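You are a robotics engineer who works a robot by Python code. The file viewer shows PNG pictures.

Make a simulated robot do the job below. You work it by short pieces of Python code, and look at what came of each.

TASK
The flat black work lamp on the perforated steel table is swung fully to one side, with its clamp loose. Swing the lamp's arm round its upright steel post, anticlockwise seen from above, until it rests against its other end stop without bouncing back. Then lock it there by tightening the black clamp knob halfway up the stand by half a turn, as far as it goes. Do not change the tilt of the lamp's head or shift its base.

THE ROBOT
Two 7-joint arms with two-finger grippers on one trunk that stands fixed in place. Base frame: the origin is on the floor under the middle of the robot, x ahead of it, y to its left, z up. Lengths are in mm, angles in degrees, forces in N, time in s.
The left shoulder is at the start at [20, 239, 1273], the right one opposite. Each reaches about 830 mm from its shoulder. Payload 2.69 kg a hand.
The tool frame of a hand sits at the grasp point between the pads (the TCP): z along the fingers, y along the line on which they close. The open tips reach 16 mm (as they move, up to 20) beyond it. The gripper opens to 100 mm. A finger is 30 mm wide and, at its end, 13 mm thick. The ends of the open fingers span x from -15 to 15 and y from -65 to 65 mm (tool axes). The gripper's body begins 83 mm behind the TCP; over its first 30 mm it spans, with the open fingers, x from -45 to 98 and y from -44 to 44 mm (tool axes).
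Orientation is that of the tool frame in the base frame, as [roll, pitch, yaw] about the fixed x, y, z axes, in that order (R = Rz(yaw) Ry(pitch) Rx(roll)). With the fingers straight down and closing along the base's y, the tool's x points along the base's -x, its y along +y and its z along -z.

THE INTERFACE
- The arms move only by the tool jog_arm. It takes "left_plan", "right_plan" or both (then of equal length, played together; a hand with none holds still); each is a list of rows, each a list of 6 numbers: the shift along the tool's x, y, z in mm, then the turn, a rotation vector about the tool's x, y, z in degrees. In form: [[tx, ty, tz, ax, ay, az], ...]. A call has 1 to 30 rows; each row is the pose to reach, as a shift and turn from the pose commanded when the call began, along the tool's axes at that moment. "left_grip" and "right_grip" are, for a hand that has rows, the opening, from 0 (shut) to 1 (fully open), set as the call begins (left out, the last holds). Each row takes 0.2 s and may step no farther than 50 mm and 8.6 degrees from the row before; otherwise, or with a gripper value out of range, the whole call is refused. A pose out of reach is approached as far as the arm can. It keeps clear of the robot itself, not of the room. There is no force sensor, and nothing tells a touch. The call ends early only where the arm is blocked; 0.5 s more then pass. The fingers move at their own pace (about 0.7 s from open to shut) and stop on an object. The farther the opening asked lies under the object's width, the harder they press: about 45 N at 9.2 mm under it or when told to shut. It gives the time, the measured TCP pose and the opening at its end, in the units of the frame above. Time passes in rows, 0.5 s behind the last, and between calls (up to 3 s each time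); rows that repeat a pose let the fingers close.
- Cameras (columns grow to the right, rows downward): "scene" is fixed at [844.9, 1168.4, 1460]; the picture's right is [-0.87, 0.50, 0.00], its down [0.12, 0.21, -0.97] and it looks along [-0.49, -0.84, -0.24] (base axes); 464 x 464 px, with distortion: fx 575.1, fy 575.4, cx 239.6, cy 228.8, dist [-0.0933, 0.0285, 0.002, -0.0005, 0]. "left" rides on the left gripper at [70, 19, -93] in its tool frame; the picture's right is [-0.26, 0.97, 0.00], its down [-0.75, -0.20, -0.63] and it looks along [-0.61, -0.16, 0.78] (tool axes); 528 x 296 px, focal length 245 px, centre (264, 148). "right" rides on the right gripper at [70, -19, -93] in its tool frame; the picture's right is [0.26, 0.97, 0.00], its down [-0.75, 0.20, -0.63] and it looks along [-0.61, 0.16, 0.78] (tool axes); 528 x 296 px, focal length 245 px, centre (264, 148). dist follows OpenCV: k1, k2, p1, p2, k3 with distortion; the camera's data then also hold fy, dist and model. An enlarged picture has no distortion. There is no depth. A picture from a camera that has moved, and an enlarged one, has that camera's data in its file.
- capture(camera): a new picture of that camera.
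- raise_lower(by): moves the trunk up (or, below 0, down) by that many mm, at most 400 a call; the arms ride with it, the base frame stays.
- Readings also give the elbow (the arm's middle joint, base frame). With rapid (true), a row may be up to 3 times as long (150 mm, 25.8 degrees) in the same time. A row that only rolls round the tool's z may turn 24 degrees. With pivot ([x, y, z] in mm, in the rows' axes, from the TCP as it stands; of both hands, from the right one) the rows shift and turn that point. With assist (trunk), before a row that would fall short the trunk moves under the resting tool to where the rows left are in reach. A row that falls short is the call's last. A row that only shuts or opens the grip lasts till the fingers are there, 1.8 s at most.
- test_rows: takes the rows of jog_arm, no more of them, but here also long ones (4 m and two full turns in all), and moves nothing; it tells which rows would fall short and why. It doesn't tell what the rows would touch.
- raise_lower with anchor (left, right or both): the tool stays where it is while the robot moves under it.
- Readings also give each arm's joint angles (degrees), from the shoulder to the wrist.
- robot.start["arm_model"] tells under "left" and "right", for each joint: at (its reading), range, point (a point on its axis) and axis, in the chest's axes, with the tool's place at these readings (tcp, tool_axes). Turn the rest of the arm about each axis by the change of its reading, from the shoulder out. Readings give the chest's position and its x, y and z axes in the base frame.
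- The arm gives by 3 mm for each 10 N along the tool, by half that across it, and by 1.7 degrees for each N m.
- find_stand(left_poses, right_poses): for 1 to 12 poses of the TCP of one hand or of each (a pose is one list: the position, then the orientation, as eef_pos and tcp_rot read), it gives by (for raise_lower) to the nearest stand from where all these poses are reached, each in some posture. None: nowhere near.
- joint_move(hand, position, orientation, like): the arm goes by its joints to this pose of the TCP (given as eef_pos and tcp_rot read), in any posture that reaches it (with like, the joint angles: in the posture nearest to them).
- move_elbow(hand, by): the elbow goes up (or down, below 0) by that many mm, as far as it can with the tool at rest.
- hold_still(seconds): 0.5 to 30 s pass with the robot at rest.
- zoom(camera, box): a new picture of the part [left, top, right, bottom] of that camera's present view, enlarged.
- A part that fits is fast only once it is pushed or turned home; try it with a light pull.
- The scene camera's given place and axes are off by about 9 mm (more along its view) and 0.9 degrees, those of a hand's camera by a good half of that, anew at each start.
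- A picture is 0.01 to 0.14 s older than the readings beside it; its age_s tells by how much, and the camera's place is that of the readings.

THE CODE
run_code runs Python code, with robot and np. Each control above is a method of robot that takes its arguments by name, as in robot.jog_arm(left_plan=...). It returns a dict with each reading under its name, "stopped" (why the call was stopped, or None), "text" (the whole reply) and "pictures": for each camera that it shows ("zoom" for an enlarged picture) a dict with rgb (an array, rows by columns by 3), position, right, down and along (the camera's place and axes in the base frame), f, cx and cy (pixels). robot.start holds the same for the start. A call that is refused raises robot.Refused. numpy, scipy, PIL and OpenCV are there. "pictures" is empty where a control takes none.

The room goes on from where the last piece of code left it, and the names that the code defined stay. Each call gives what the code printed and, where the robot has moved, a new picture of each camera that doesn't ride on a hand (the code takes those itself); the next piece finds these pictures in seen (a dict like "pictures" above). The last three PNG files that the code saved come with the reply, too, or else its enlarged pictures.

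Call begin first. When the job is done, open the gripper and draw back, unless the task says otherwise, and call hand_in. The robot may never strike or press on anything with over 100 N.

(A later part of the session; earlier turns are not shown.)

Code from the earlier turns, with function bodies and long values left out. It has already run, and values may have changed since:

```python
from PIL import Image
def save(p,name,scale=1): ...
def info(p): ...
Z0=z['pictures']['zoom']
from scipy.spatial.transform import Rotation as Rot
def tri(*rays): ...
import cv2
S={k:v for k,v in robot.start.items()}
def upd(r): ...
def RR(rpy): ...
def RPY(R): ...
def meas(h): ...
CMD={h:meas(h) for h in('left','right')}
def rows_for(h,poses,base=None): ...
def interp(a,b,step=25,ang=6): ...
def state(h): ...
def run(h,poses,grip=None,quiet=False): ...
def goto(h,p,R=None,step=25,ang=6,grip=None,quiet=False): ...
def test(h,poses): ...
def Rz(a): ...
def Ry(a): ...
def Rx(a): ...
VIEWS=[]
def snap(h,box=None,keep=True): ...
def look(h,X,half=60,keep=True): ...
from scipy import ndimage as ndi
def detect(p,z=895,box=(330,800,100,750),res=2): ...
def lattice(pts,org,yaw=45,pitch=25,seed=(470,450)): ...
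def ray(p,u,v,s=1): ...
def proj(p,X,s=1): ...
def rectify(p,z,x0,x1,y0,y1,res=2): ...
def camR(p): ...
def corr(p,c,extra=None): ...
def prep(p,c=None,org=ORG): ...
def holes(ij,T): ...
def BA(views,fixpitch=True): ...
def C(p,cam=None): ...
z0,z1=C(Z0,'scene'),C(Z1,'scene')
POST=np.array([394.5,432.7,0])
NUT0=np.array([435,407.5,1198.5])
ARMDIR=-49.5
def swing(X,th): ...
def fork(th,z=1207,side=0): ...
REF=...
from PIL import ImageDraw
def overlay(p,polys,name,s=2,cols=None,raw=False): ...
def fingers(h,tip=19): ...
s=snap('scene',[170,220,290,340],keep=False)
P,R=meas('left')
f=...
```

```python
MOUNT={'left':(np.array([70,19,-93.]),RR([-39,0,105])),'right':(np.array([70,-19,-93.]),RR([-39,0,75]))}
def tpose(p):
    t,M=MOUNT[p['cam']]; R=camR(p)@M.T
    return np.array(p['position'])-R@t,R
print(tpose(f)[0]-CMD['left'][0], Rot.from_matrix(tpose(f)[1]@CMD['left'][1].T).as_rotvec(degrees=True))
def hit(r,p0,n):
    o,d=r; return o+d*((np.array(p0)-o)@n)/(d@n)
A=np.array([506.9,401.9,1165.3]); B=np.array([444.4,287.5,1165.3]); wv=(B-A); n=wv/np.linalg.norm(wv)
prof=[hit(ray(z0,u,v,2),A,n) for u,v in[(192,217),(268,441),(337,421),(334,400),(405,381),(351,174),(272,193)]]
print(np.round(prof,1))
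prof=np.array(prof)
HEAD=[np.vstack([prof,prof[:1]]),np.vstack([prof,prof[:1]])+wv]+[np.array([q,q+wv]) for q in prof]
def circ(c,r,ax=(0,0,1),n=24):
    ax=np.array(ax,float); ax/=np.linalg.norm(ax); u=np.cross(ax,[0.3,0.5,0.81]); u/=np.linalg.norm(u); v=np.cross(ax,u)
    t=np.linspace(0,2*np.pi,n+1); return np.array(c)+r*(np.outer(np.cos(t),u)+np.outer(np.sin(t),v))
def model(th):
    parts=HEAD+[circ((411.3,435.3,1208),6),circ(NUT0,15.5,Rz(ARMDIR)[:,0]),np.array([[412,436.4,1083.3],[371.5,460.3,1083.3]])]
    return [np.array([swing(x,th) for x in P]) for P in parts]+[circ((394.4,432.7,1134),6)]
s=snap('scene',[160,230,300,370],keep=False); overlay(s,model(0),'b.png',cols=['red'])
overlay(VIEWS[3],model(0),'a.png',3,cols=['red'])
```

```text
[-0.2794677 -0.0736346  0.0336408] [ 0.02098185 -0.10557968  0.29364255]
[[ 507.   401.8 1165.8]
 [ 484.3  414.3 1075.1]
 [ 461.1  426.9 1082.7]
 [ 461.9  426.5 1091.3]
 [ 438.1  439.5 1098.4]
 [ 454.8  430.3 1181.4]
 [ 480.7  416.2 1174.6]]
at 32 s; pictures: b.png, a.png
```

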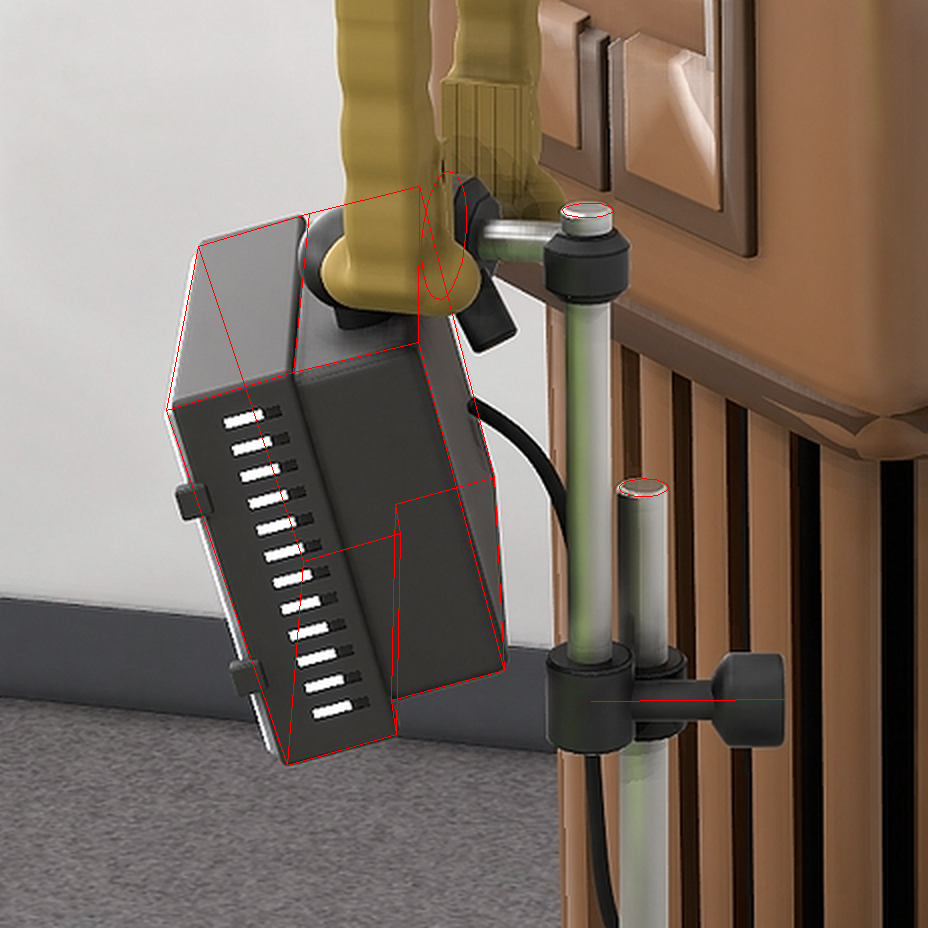

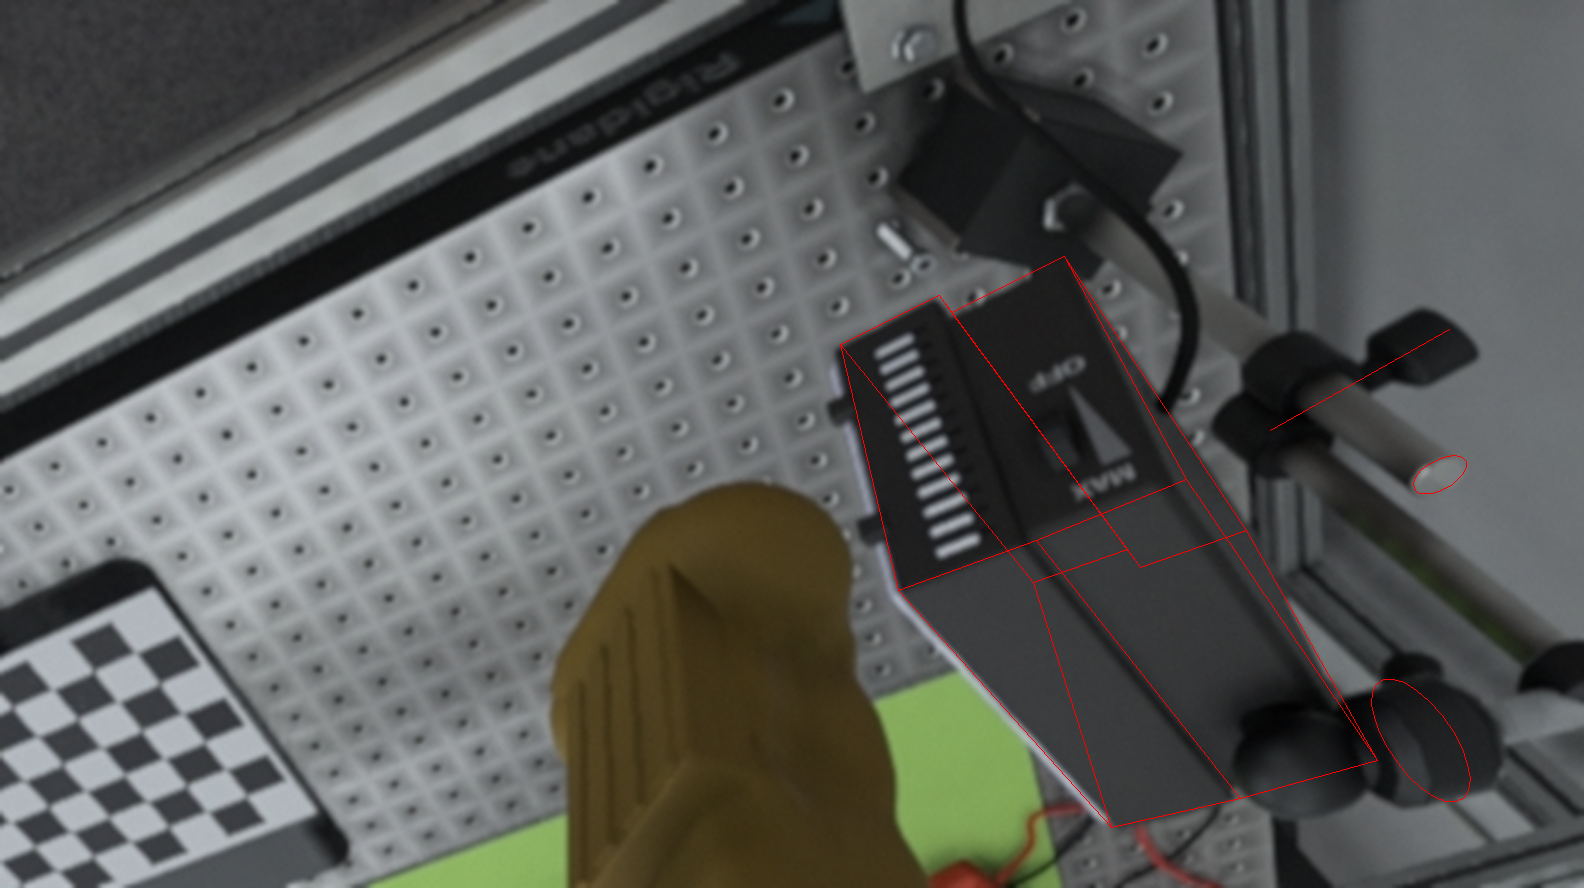

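```python
def quad(p0,e1,e2,m=1.0,st=0.7):
    l1,l2=np.linalg.norm(e1),np.linalg.norm(e2)
    a,b=np.meshgrid(np.arange(-m,l1+m,st)/l1,np.arange(-m,l2+m,st)/l2)
    return p0+a.reshape(-1,1)*e1+b.reshape(-1,1)*e2
eD=prof[1]-prof[0]; eB=prof[6]-prof[0]
nF=-eB/np.linalg.norm(eB)
FACES=[(quad(prof[0],eD,eB),-n),(quad(prof[0]+wv,eD,eB),n),(quad(prof[0]+1.5*nF,eD,wv,st=1.0),nF)]
def swingN(X,th): return POST+(X-POST)@Rz(th).T
def samp(p,X):
    if 'g' not in p:
        g=p['rgb'].astype(float).mean(2); p['g']=ndi.gaussian_filter(g,1.0)
    uv=proj(C(p),X); H,W=p['g'].shape
    ok=(uv[:,0]>2)&(uv[:,0]<W-3)&(uv[:,1]>2)&(uv[:,1]<H-3)
    return ndi.map_coordinates(p['g'],[uv[:,1],uv[:,0]],order=1,mode='nearest'),ok
def track(p0,th0,p1,lo=-2,hi=4):
    Xs=[]
    for X,nn in FACES:
        v=C(p0)['position']-swing(X.mean(0),th0); v/=np.linalg.norm(v)
        if v@(Rz(th0)@nn)>0.2: Xs.append(X)
    if not Xs: return np.nan,0
    X=np.vstack(Xs); a,ok=samp(p0,swingN(X,th0)); X=X[ok]; a=a[ok]
    if len(a)<100: return np.nan,0
    def sc(d): return np.corrcoef(a,samp(p1,swingN(X,th0+d))[0])[0,1]
    ds=np.arange(lo,hi+.01,0.25); v=[sc(d) for d in ds]; d=ds[int(np.argmax(v))]
    ds=d+np.linspace(-.2,.2,9); v=[sc(d) for d in ds]; c=np.polyfit(ds,v,2)
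    return float(np.clip(-c[1]/2/c[0],ds[0],ds[-1])),max(v)
SC=dict(position=[844.9,1168.4,1460.0],right=Z0['right'],down=Z0['down'],along=Z0['along'],f=575.1,cx=239.6,cy=228.8,cam='scene')
RC=snap('right',keep=False)
def boxfor(p,th,W,H,pad=8):
    uv=proj(C(p),swingN(np.vstack(HEAD),th)); lo=uv.min(0)-pad; hi=uv.max(0)+pad
    return [float(x) for x in(max(0,lo[0]),max(0,lo[1]),min(W,hi[0]),min(H,hi[1]))]
def shots(th): 
    return snap('scene',boxfor(SC,th,464,464),keep=False),snap('right',boxfor(RC,th,528,296),keep=False)
TH=0.; HTH=0.; LOG=[]
prev=shots(0); FIRST=prev
def step(d=1.0,z=1208):
    global TH,HTH,prev
    HTH+=d
    ok=run('left',[fork(HTH,z)],quiet=True)
    cur=shots(TH)
    ds,cs=track(prev[0],TH,cur[0]); dr,cr=track(prev[1],TH,cur[1])
    TH+=ds; prev=cur
    P,R=tpose(snap('left',keep=False)); e=CMD['left'][1].T@(P-CMD['left'][0])
    LOG.append((HTH,TH,ds,dr,*e))
    print(f'hand {HTH:6.1f} lamp {TH:6.2f} lag {HTH-TH:5.2f} d_scene {ds:5.2f} ({cs:.3f}) d_right {dr:5.2f} ({cr:.3f}) err',np.round(e,2),'w',S['left_width'],'t',S['time'])
    return ok,ds,dr
for i in range(12):
    step()
overlay(prev[0],model(TH),'b.png',cols=['red']); overlay(prev[1],model(TH),'a.png',cols=['red'])
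save(snap('left',[200,60,340,200],keep=False),'c.png',2)
```

```text
hand    1.0 lamp   0.00 lag  1.00 d_scene  0.00 (1.000) d_right -0.02 (0.999) err [ 1.36 -1.35 -0.73] w 42.4 t 33.1
hand    2.0 lamp  -0.00 lag  2.00 d_scene -0.00 (1.000) d_right  0.03 (0.999) err [ 1.55 -1.45 -0.6 ] w 42.4 t 33.7
hand    3.0 lamp  -0.00 lag  3.00 d_scene -0.00 (1.000) d_right -0.00 (0.999) err [ 1.23 -0.1  -0.49] w 42.4 t 34.2
hand    4.0 lamp   0.00 lag  4.00 d_scene  0.00 (1.000) d_right -0.02 (0.999) err [ 1.56 -1.64 -0.63] w 42.4 t 34.9
hand    5.0 lamp  -0.00 lag  5.00 d_scene -0.00 (1.000) d_right  0.03 (0.999) err [ 0.44 -1.63  0.06] w 42.4 t 35.4
hand    6.0 lamp  -0.00 lag  6.00 d_scene  0.00 (1.000) d_right -0.04 (1.000) err [ 1.44 -0.49  1.27] w 42.4 t 35.9
hand    7.0 lamp   0.31 lag  6.69 d_scene  0.31 (0.999) d_right  0.33 (0.998) err [-0.61 -1.3  -0.33] w 42.4 t 36.6
hand    8.0 lamp   1.42 lag  6.58 d_scene  1.11 (0.999) d_right  1.12 (0.997) err [ 0.05 -1.83  1.26] w 42.4 t 37.1
hand    9.0 lamp   1.99 lag  7.01 d_scene  0.57 (0.999) d_right  0.61 (0.997) err [ 0.62 -2.03  2.26] w 42.4 t 37.5
hand   10.0 lamp   3.09 lag  6.91 d_scene  1.10 (0.999) d_right  1.00 (0.992) err [ 2.25 -1.19  0.7 ] w 42.4 t 38.2
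hand   11.0 lamp   3.66 lag  7.34 d_scene  0.58 (0.999) d_right  0.66 (0.995) err [ 2.11 -1.58  0.45] w 42.4 t 38.7
hand   12.0 lamp   4.54 lag  7.46 d_scene  0.88 (0.999) d_right  0.85 (0.993) err [ 1.44 -1.14  0.62] w 42.4 t 39.2
at 39 s; pictures: scene, b.png, a.png, c.png
```

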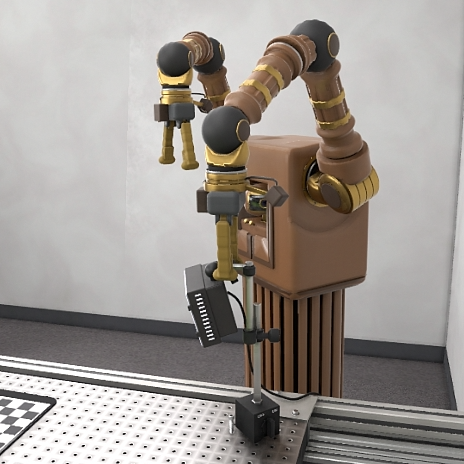

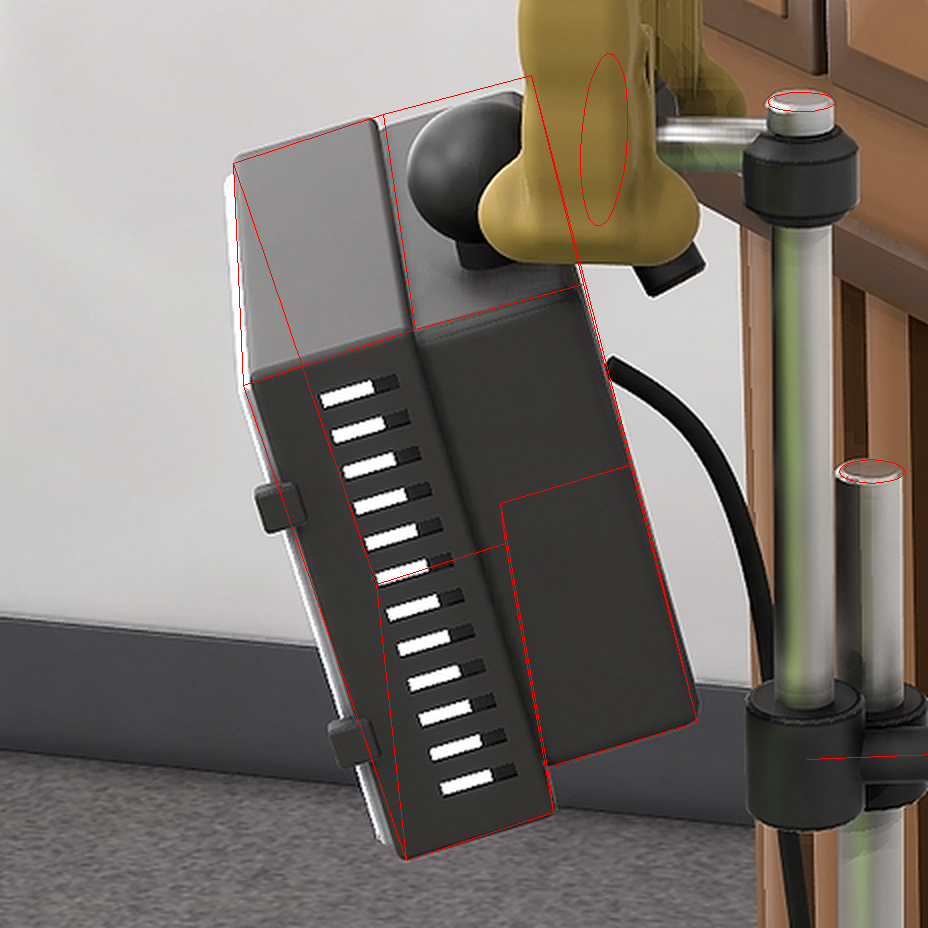

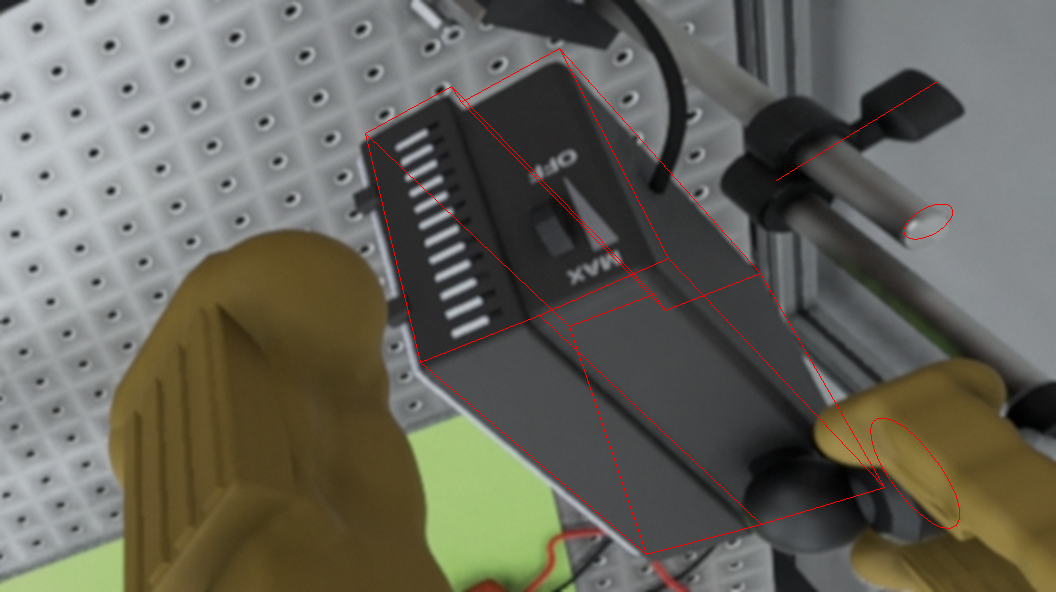

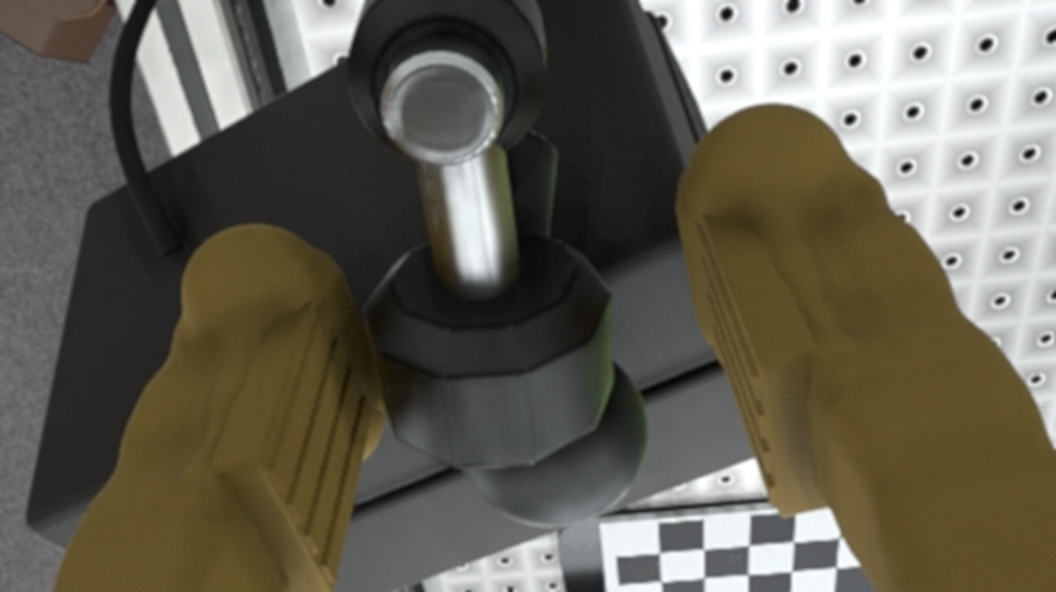

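```python
def swingsteps(N,d=1.0):
    last=d
    for i in range(N):
        ok,ds,dr=step(d)
        if not ok or not np.isfinite(ds) or ds<0.3*d or ds+last<1.0*d: print('HALT'); break
        last=ds
    overlay(prev[0],model(TH),'b.png',cols=['red']); overlay(prev[1],model(TH),'a.png',cols=['red'])
swingsteps(25)
```

```text
hand   13.0 lamp   5.74 lag  7.26 d_scene  1.20 (0.999) d_right  1.33 (0.988) err [ 2.93 -0.88  1.07] w 42.4 t 39.8
hand   14.0 lamp   7.99 lag  6.01 d_scene  2.25 (0.998) d_right  2.12 (0.990) err [ 1.26  0.51 -0.17] w 42.4 t 40.5
hand   15.0 lamp   8.09 lag  6.91 d_scene  0.10 (0.999) d_right  0.08 (0.997) err [ 1.04 -0.61 -0.53] w 42.4 t 41.1
HALT
at 41 s; pictures: scene, b.png, a.png
```

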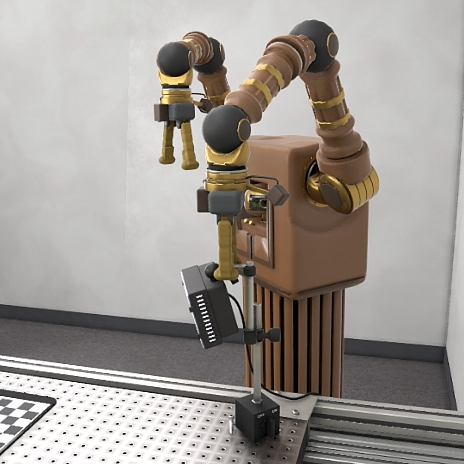

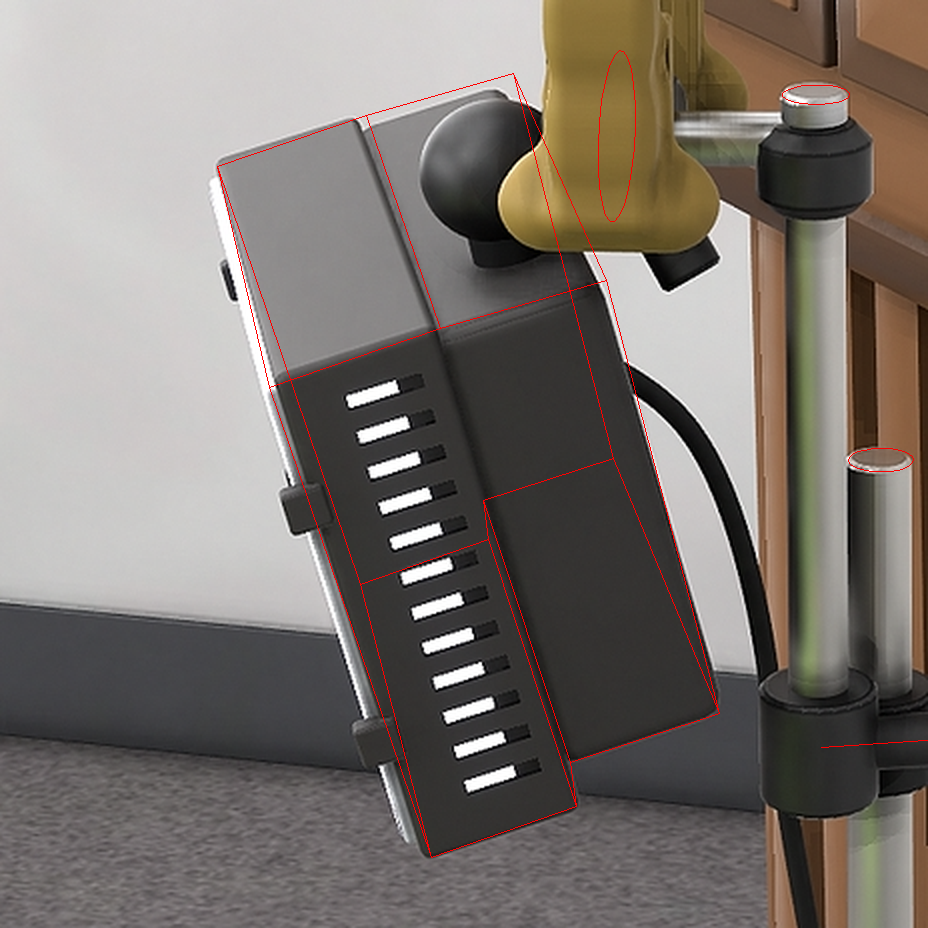

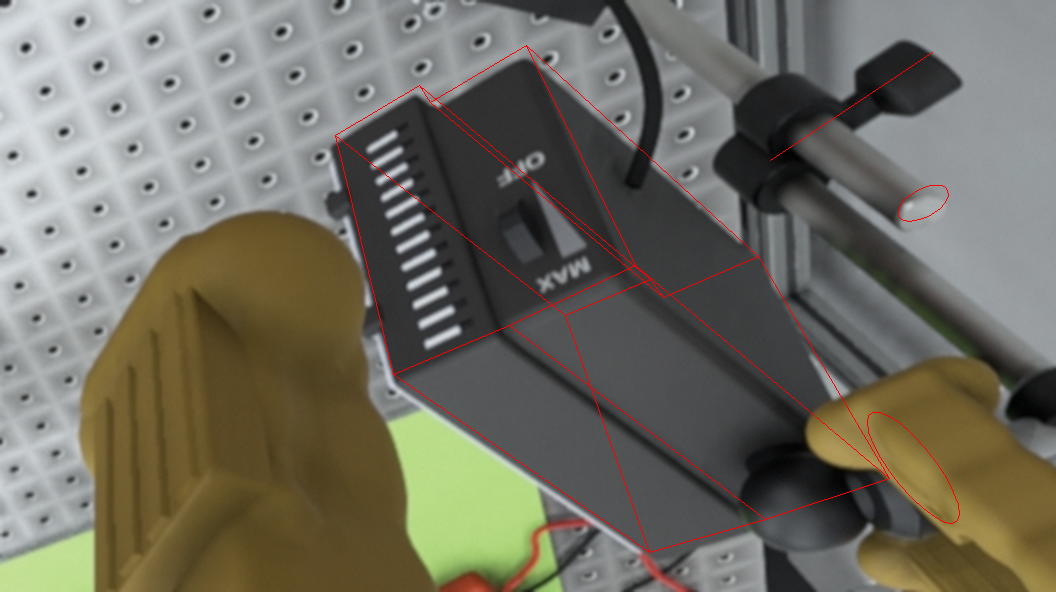

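```python
def swingsteps(N,d=1.0,lim=1.3):
    for i in range(N):
        ref=np.median([a[0]-a[1] for a in LOG[-9:]])
        ok,ds,dr=step(d)
        if not ok or not np.isfinite(ds) or HTH-TH>ref+lim: print('HALT'); break
    overlay(prev[0],model(TH),'b.png',cols=['red']); overlay(prev[1],model(TH),'a.png',cols=['red'])
swingsteps(25)
```

```text
hand   16.0 lamp   8.78 lag  7.22 d_scene  0.70 (0.999) d_right  0.73 (0.996) err [ 2.04 -1.84  1.33] w 42.4 t 41.7
hand   17.0 lamp   9.67 lag  7.33 d_scene  0.88 (0.999) d_right  0.89 (0.995) err [ 2.41 -0.27  0.83] w 42.4 t 42.3
hand   18.0 lamp  10.91 lag  7.09 d_scene  1.24 (0.999) d_right  1.20 (0.993) err [ 1.62 -1.88  1.17] w 42.4 t 43.1
hand   19.0 lamp  12.43 lag  6.57 d_scene  1.51 (0.999) d_right  1.39 (0.988) err [ 0.73 -0.84  0.55] w 42.4 t 43.6
hand   20.0 lamp  13.52 lag  6.48 d_scene  1.10 (0.999) d_right  1.24 (0.992) err [ 0.45 -0.67  0.2 ] w 42.4 t 44.2
hand   21.0 lamp  14.53 lag  6.47 d_scene  1.01 (0.999) d_right  1.00 (0.996) err [-0.92 -0.87  0.87] w 42.4 t 44.8
hand   22.0 lamp  15.50 lag  6.50 d_scene  0.97 (0.999) d_right  0.92 (0.996) err [-0.51 -1.05  0.06] w 42.4 t 45.4
hand   23.0 lamp  16.27 lag  6.73 d_scene  0.77 (0.999) d_right  0.86 (0.995) err [ 0.59 -0.93 -0.34] w 42.4 t 45.9
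hand   24.0 lamp  17.42 lag  6.58 d_scene  1.15 (0.999) d_right  1.12 (0.993) err [ 1.14 -0.6   0.1 ] w 42.4 t 46.4
hand   25.0 lamp  18.96 lag  6.04 d_scene  1.55 (0.998) d_right  1.49 (0.991) err [ 0.73  0.79 -0.39] w 42.4 t 47.0
hand   26.0 lamp  19.95 lag  6.05 d_scene  0.98 (0.999) d_right  1.02 (0.995) err [ 1.25 -0.21 -1.16] w 42.4 t 47.6
hand   27.0 lamp  20.71 lag  6.29 d_scene  0.76 (0.999) d_right  0.81 (0.996) err [ 0.35 -1.28  0.88] w 42.4 t 48.2
hand   28.0 lamp  22.22 lag  5.78 d_scene  1.52 (0.999) d_right  1.46 (0.992) err [ 2.13 -1.14  0.39] w 42.4 t 48.8
hand   29.0 lamp  22.83 lag  6.17 d_scene  0.61 (0.999) d_right  0.62 (0.994) err [ 2.06 -0.36  0.17] w 42.4 t 49.6
hand   30.0 lamp  23.41 lag  6.59 d_scene  0.57 (0.999) d_right  0.48 (0.997) err [ 3.43 -2.11  0.13] w 42.4 t 50.3
hand   31.0 lamp  24.58 lag  6.42 d_scene  1.18 (0.999) d_right  1.20 (0.992) err [ 2.81 -0.99 -0.02] w 42.4 t 50.9
hand   32.0 lamp  25.16 lag  6.84 d_scene  0.57 (1.000) d_right  0.52 (0.997) err [ 1.39 -1.9  -0.58] w 42.4 t 51.4
hand   33.0 lamp  27.27 lag  5.73 d_scene  2.12 (0.998) d_right  2.08 (0.985) err [ 3.   -0.94 -0.84] w 42.4 t 52.1
hand   34.0 lamp  27.30 lag  6.70 d_scene  0.02 (1.000) d_right  0.01 (0.998) err [ 3.13 -1.8  -0.5 ] w 42.4 t 52.6
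hand   35.0 lamp  29.23 lag  5.77 d_scene  1.93 (0.999) d_right  1.89 (0.986) err [ 1.87 -1.31  0.62] w 42.4 t 53.3
hand   36.0 lamp  30.07 lag  5.93 d_scene  0.84 (1.000) d_right  0.87 (0.990) err [1.73 0.17 0.1 ] w 42.4 t 53.8
hand   37.0 lamp  31.01 lag  5.99 d_scene  0.94 (1.000) d_right  0.91 (0.994) err [ 2.65 -0.6   0.27] w 42.4 t 54.4
hand   38.0 lamp  32.18 lag  5.82 d_scene  1.17 (1.000) d_right  1.13 (0.993) err [ 3.36 -0.28 -0.  ] w 42.4 t 54.8
hand   39.0 lamp  33.54 lag  5.46 d_scene  1.36 (1.000) d_right  1.28 (0.994) err [ 1.59 -1.04 -1.04] w 42.4 t 55.5
hand   40.0 lamp  33.55 lag  6.45 d_scene  0.01 (1.000) d_right -0.02 (0.998) err [ 2.3  -1.29  0.4 ] w 42.4 t 56.0
at 56 s; pictures: scene, b.png, a.png
```

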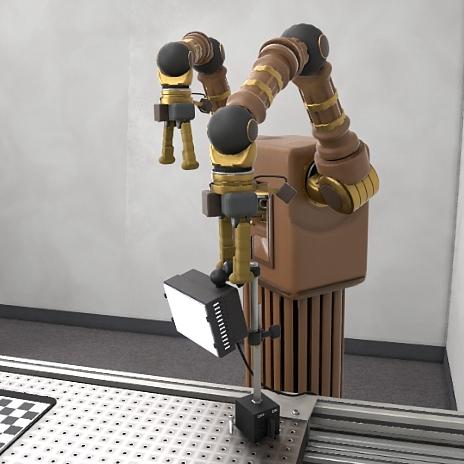

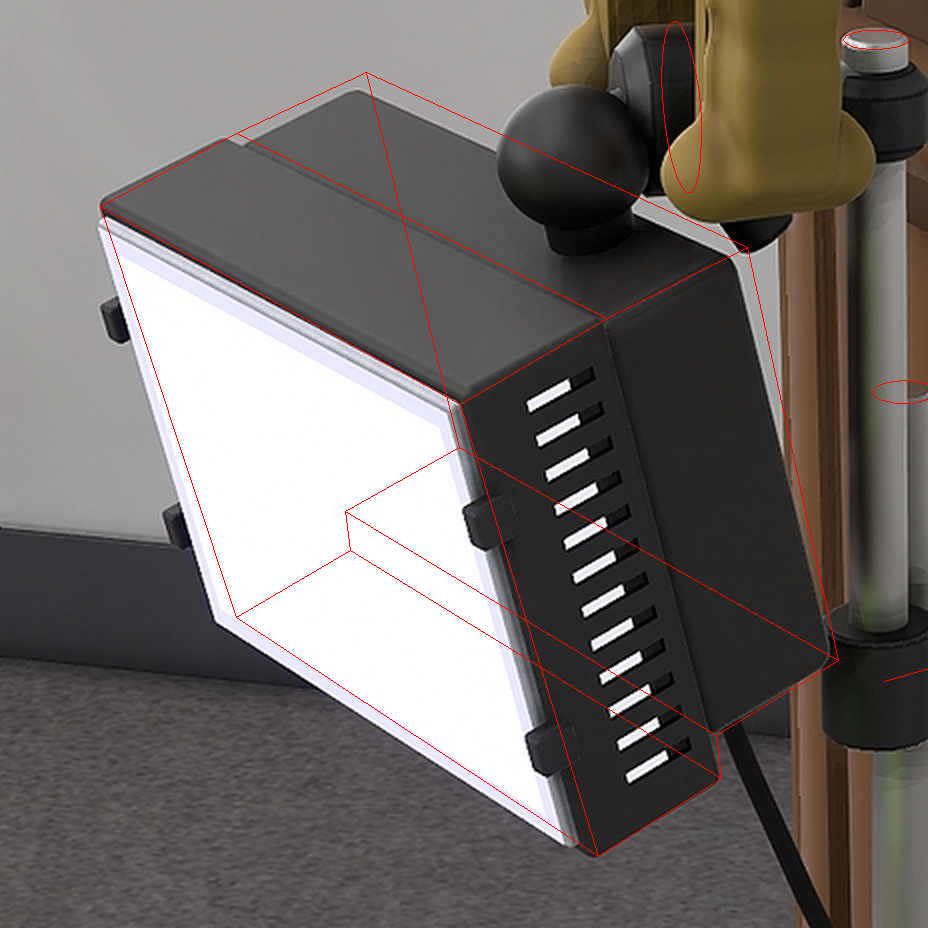

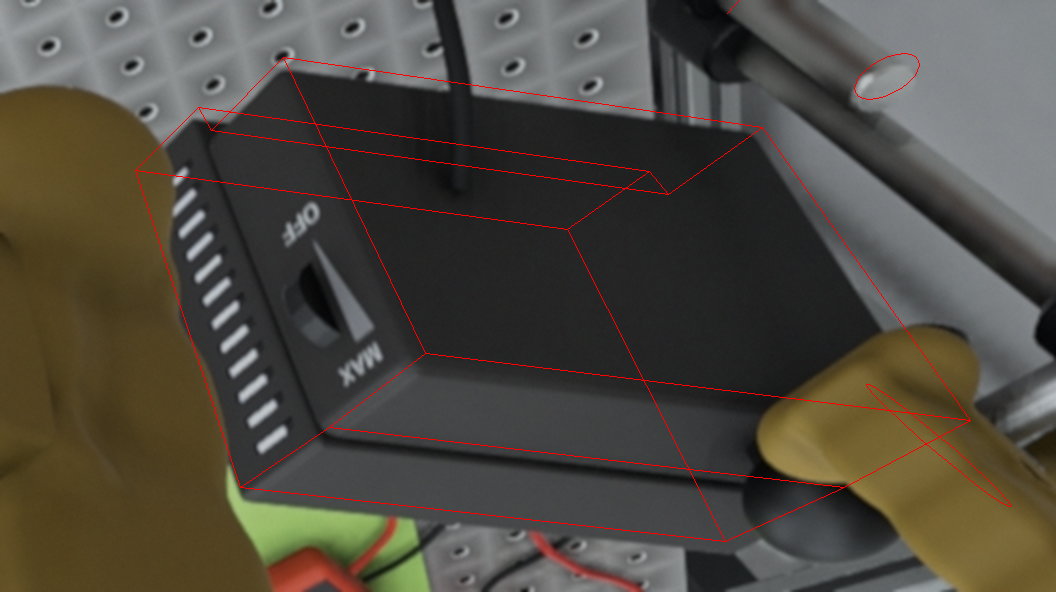

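```python
def shift(p0,p1,box):
    a=p0['rgb'].astype(np.float32).mean(2); b=p1['rgb'].astype(np.float32).mean(2)
    x0,y0,x1,y1=box
    M=np.array([[1,0,x0],[0,1,y0]],np.float32)
    cc,M=cv2.findTransformECC(a[y0:y1,x0:x1],b,M,cv2.MOTION_TRANSLATION,(3,100,1e-6),None,5)
    return np.round((M[:,2]-[x0,y0])*0.28,3).tolist(),round(cc,4)
def basecheck():
    b=snap('scene',[220,375,298,453],keep=False)
    print('base shift mm: text',shift(REF['base'],b,(195,225,335,300)),'nut',shift(REF['base'],b,(175,130,262,185)),'left edge',shift(REF['base'],b,(60,200,130,300)))
    return b
save(REF['base'],'c.png')
bb=basecheck()
swingsteps(25)
```

```text
base shift mm: text ([0.013, 0.022], 0.9944) nut ([-0.021, 0.021], 0.9924) left edge ([0.003, -0.003], 0.9996)
hand   41.0 lamp  34.69 lag  6.31 d_scene  1.13 (1.000) d_right  1.20 (0.995) err [ 2.95 -2.06  0.48] w 42.4 t 56.7
hand   42.0 lamp  35.42 lag  6.58 d_scene  0.73 (1.000) d_right  0.74 (0.997) err [ 2.43 -1.44 -0.6 ] w 42.4 t 57.2
hand   43.0 lamp  36.41 lag  6.59 d_scene  1.00 (1.000) d_right  1.01 (0.994) err [ 1.17 -2.33 -0.15] w 42.4 t 57.7
hand   44.0 lamp  37.93 lag  6.07 d_scene  1.52 (0.999) d_right  1.43 (0.989) err [ 1.96 -0.8   0.36] w 42.4 t 58.3
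hand   45.0 lamp  39.31 lag  5.69 d_scene  1.38 (1.000) d_right  1.38 (0.995) err [3.23 0.54 0.06] w 42.4 t 58.8
hand   46.0 lamp  40.01 lag  5.99 d_scene  0.70 (1.000) d_right  0.58 (0.993) err [ 2.47 -2.13  0.78] w 42.4 t 59.3
hand   47.0 lamp  41.28 lag  5.72 d_scene  1.26 (1.000) d_right  1.39 (0.992) err [ 3.3  -0.34  0.66] w 42.4 t 59.9
hand   48.0 lamp  42.73 lag  5.27 d_scene  1.45 (1.000) d_right  1.42 (0.993) err [ 3.53  0.21 -0.28] w 42.4 t 60.5
hand   49.0 lamp  44.59 lag  4.41 d_scene  1.86 (0.999) d_right  1.56 (0.992) err [2.79 1.29 0.21] w 42.4 t 61.0
hand   50.0 lamp  45.60 lag  4.40 d_scene  1.01 (1.000) d_right  1.06 (0.997) err [ 2.22  0.85 -0.54] w 42.4 t 61.5
hand   51.0 lamp  46.19 lag  4.81 d_scene  0.60 (1.000) d_right  0.62 (0.991) err [ 2.48  0.36 -0.7 ] w 42.4 t 61.9
hand   52.0 lamp  47.55 lag  4.45 d_scene  1.35 (1.000) d_right  1.46 (0.995) err [ 3.23  1.24 -0.84] w 42.4 t 62.4
hand   53.0 lamp  48.48 lag  4.52 d_scene  0.94 (1.000) d_right  0.88 (0.995) err [3.44 0.38 0.69] w 42.4 t 63.1
hand   54.0 lamp  49.90 lag  4.10 d_scene  1.41 (1.000) d_right  1.38 (0.991) err [3.69 0.02 0.61] w 42.4 t 63.8
hand   55.0 lamp  50.39 lag  4.61 d_scene  0.49 (1.000) d_right  0.57 (0.997) err [3.89 0.43 0.15] w 42.4 t 64.4
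hand   56.0 lamp  52.52 lag  3.48 d_scene  2.13 (0.999) d_right  2.08 (0.996) err [ 2.03  2.21 -0.56] w 42.4 t 64.9
hand   57.0 lamp  52.96 lag  4.04 d_scene  0.44 (1.000) d_right  0.37 (0.997) err [ 3.31  1.77 -0.47] w 42.4 t 65.7
hand   58.0 lamp  52.99 lag  5.01 d_scene  0.03 (1.000) d_right  0.01 (0.998) err [ 3.63  0.91 -0.47] w 42.4 t 66.1
hand   59.0 lamp  54.19 lag  4.81 d_scene  1.20 (0.999) d_right  1.11 (0.997) err [ 2.14  0.33 -1.34] w 42.4 t 66.6
hand   60.0 lamp  56.36 lag  3.64 d_scene  2.17 (0.999) d_right  2.20 (0.996) err [ 3.7   1.49 -1.03] w 42.4 t 67.4
hand   61.0 lamp  56.41 lag  4.59 d_scene  0.05 (1.000) d_right  0.00 (0.998) err [ 2.32  0.68 -0.76] w 42.4 t 68.0
hand   62.0 lamp  57.81 lag  4.19 d_scene  1.39 (1.000) d_right  1.51 (0.996) err [3.34 2.07 0.54] w 42.4 t 68.6
hand   63.0 lamp  58.04 lag  4.96 d_scene  0.23 (1.000) d_right  0.13 (0.997) err [ 4.28 -1.15 -0.22] w 42.4 t 69.1
hand   64.0 lamp  59.38 lag  4.62 d_scene  1.34 (1.000) d_right  1.37 (0.996) err [ 2.87  0.43 -1.86] w 42.4 t 69.6
hand   65.0 lamp  60.41 lag  4.59 d_scene  1.03 (1.000) d_right  1.02 (0.995) err [ 3.67  0.61 -0.03] w 42.4 t 70.1
at 70 s; pictures: scene, c.png, b.png, a.png
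```

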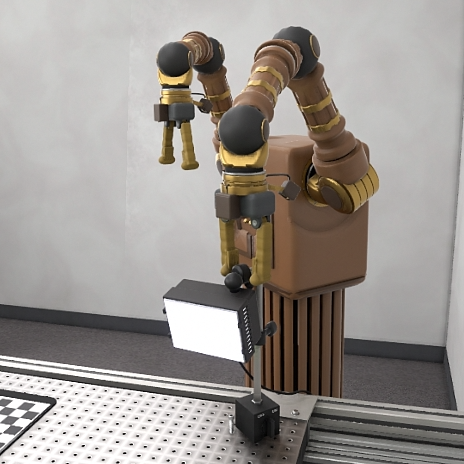

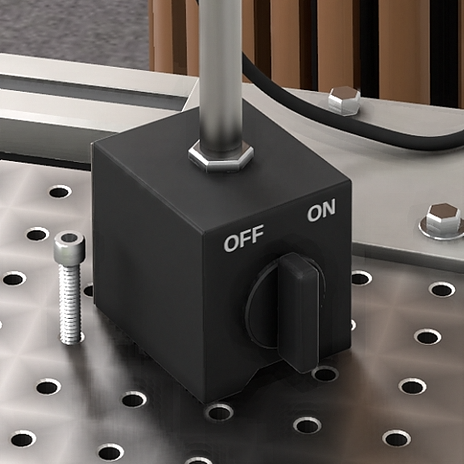

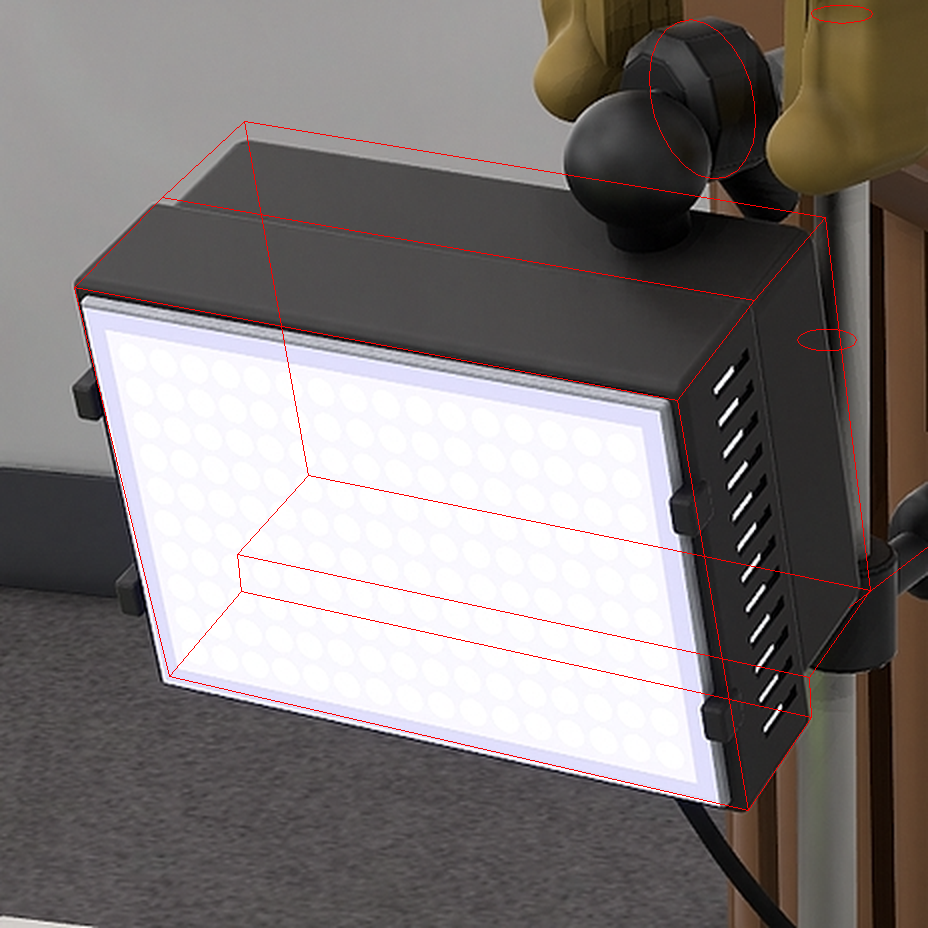

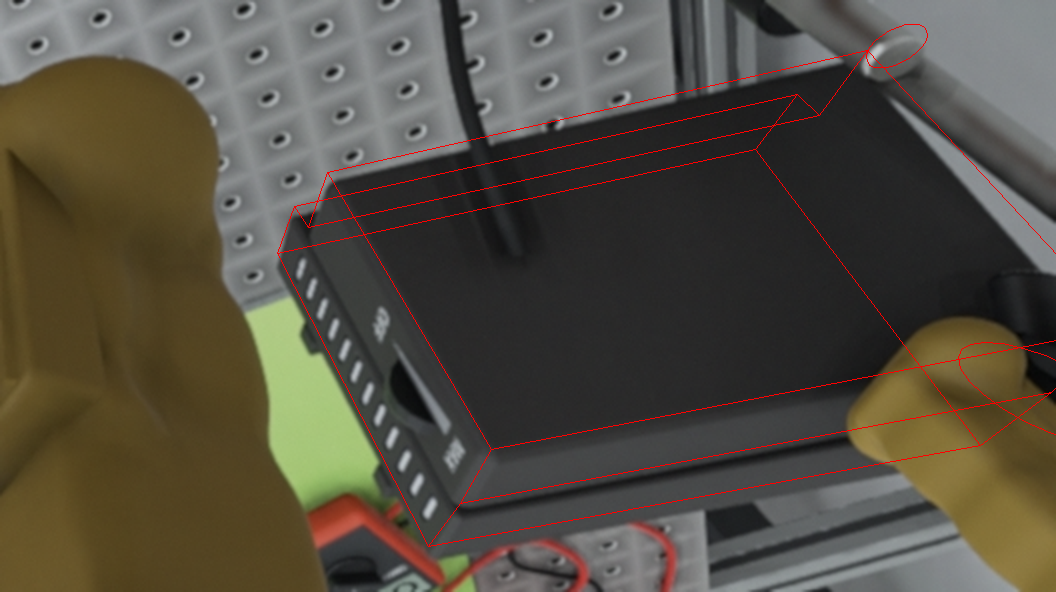

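```python
swingsteps(25,lim=1.4)
bb=basecheck()
```

```text
hand   66.0 lamp  61.27 lag  4.73 d_scene  0.86 (1.000) d_right  0.86 (0.994) err [ 2.05 -0.25 -0.99] w 42.4 t 70.6
hand   67.0 lamp  62.28 lag  4.72 d_scene  1.01 (1.000) d_right  0.83 (0.988) err [ 4.15  0.24 -1.06] w 42.4 t 71.3
hand   68.0 lamp  63.01 lag  4.99 d_scene  0.73 (1.000) d_right  0.75 (0.985) err [3.13 1.15 0.08] w 42.4 t 71.8
hand   69.0 lamp  64.12 lag  4.88 d_scene  1.11 (1.000) d_right  1.20 (0.991) err [ 4.05  0.18 -0.91] w 42.4 t 72.3
hand   70.0 lamp  65.15 lag  4.85 d_scene  1.03 (1.000) d_right  1.00 (0.994) err [ 2.49 -0.76  0.04] w 42.4 t 73.1
hand   71.0 lamp  67.02 lag  3.98 d_scene  1.87 (0.999) d_right  1.80 (0.986) err [ 3.94  1.15 -0.89] w 42.4 t 73.7
hand   72.0 lamp  67.26 lag  4.74 d_scene  0.24 (1.000) d_right  0.12 (0.994) err [ 2.73 -0.27  0.16] w 42.4 t 74.2
hand   73.0 lamp  68.52 lag  4.48 d_scene  1.26 (0.999) d_right  1.23 (0.987) err [ 3.04  1.72 -0.43] w 42.4 t 74.7
hand   74.0 lamp  69.02 lag  4.98 d_scene  0.51 (1.000) d_right  0.45 (0.992) err [3.93 0.32 1.39] w 42.4 t 75.4
hand   75.0 lamp  70.95 lag  4.05 d_scene  1.93 (0.998) d_right  1.88 (0.968) err [ 3.34  0.83 -0.1 ] w 42.4 t 76.0
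hand   76.0 lamp  71.99 lag  4.01 d_scene  1.04 (1.000) d_right  1.00 (0.980) err [2.76 2.15 0.39] w 42.4 t 76.5
hand   77.0 lamp  72.92 lag  4.08 d_scene  0.93 (1.000) d_right  0.86 (0.982) err [3.   1.39 0.86] w 42.4 t 77.0
hand   78.0 lamp  73.74 lag  4.26 d_scene  0.82 (0.999) d_right   nan (0.000) err [3.73 1.59 2.24] w 42.4 t 77.6
hand   79.0 lamp  74.79 lag  4.21 d_scene  1.05 (0.999) d_right   nan (0.000) err [3.3  1.56 0.54] w 42.4 t 78.1
hand   80.0 lamp  77.05 lag  2.95 d_scene  2.26 (0.998) d_right   nan (0.000) err [3.36 2.72 0.72] w 42.4 t 78.5
hand   81.0 lamp  77.26 lag  3.74 d_scene  0.21 (0.999) d_right   nan (0.000) err [ 2.59  0.47 -1.08] w 42.4 t 79.1
hand   82.0 lamp  79.27 lag  2.73 d_scene  2.01 (0.998) d_right   nan (0.000) err [2.02 3.53 0.89] w 42.4 t 79.7
hand   83.0 lamp  79.68 lag  3.32 d_scene  0.42 (1.000) d_right   nan (0.000) err [ 2.    1.88 -0.17] w 42.4 t 80.2
hand   84.0 lamp  79.67 lag  4.33 d_scene -0.01 (1.000) d_right   nan (0.000) err [3.54 1.13 0.14] w 42.3 t 80.8
hand   85.0 lamp  79.69 lag  5.31 d_scene  0.01 (1.000) d_right   nan (0.000) err [ 2.25  1.01 -1.38] w 42.3 t 81.2
hand   86.0 lamp  79.68 lag  6.32 d_scene -0.00 (1.000) d_right   nan (0.000) err [ 2.93 -0.06 -0.18] w 42.9 t 81.8
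HALT
base shift mm: text ([0.05, 0.024], 0.9909) nut ([0.011, 0.006], 0.9885) left edge ([0.004, 0.003], 0.9992)
at 82 s; pictures: scene, b.png, a.png
```

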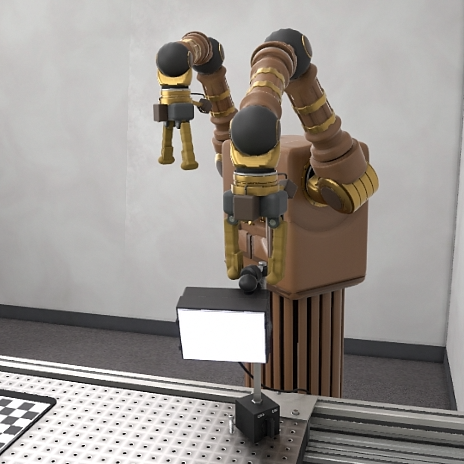

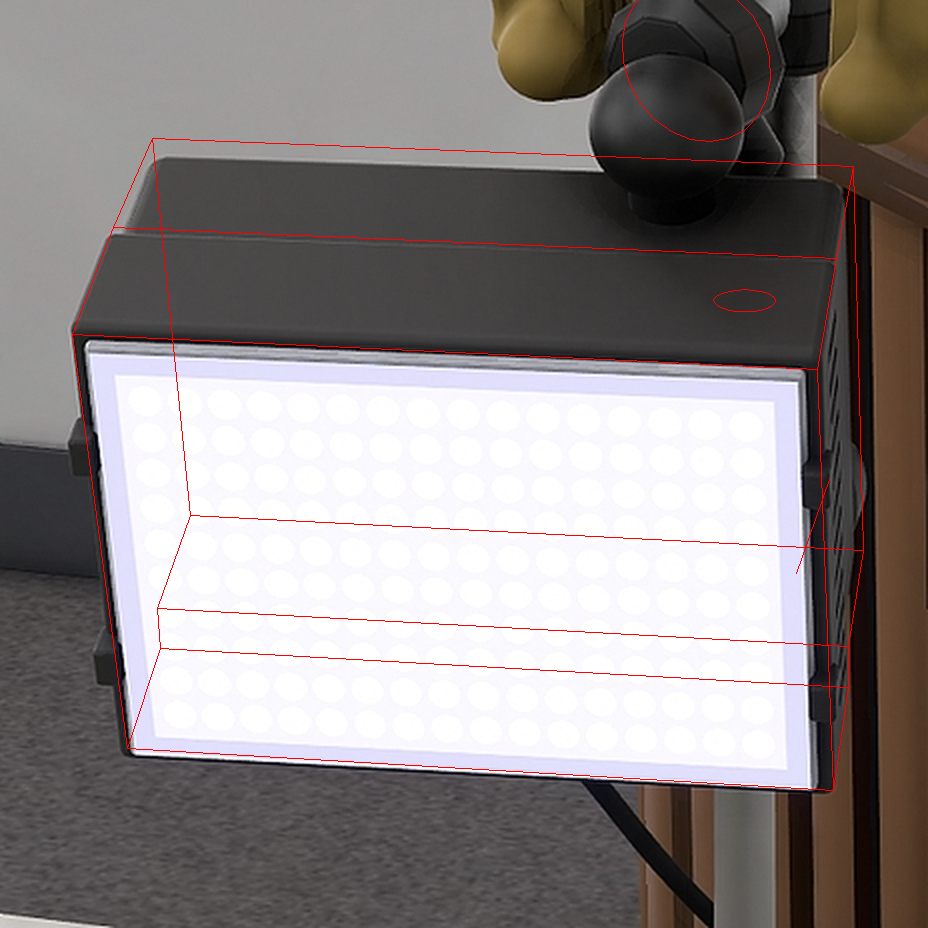

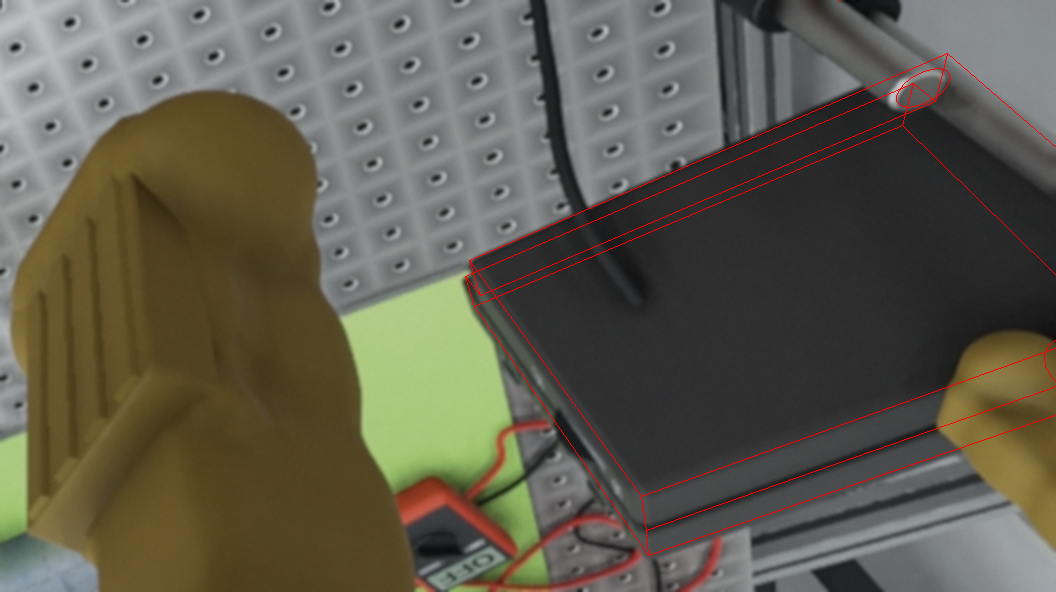

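```python
STOP=prev[0]; THS=TH
for i in range(5): step(-1.0)
upd(robot.hold_still(seconds=3))
cur=shots(TH); print(track(STOP,THS,cur[0]))
save(snap('left',keep=False),'a.png',2)
```

```text
hand   85.0 lamp  79.70 lag  5.30 d_scene  0.01 (1.000) d_right   nan (0.000) err [ 3.59  0.01 -0.46] w 42.3 t 82.4
hand   84.0 lamp  79.70 lag  4.30 d_scene  0.01 (1.000) d_right   nan (0.000) err [ 3.55  0.8  -0.4 ] w 42.3 t 83.1
hand   83.0 lamp  79.70 lag  3.30 d_scene  0.00 (1.000) d_right   nan (0.000) err [4.58 1.95 0.22] w 42.0 t 83.8
hand   82.0 lamp  79.70 lag  2.30 d_scene -0.00 (1.000) d_right   nan (0.000) err [3.99 2.63 0.2 ] w 42.0 t 84.3
hand   81.0 lamp  79.69 lag  1.31 d_scene -0.01 (1.000) d_right   nan (0.000) err [ 5.    2.97 -0.73] w 42.0 t 84.8
(0.01340545231701364, np.float64(0.9998915924342245))
at 88 s; pictures: scene, a.png
```

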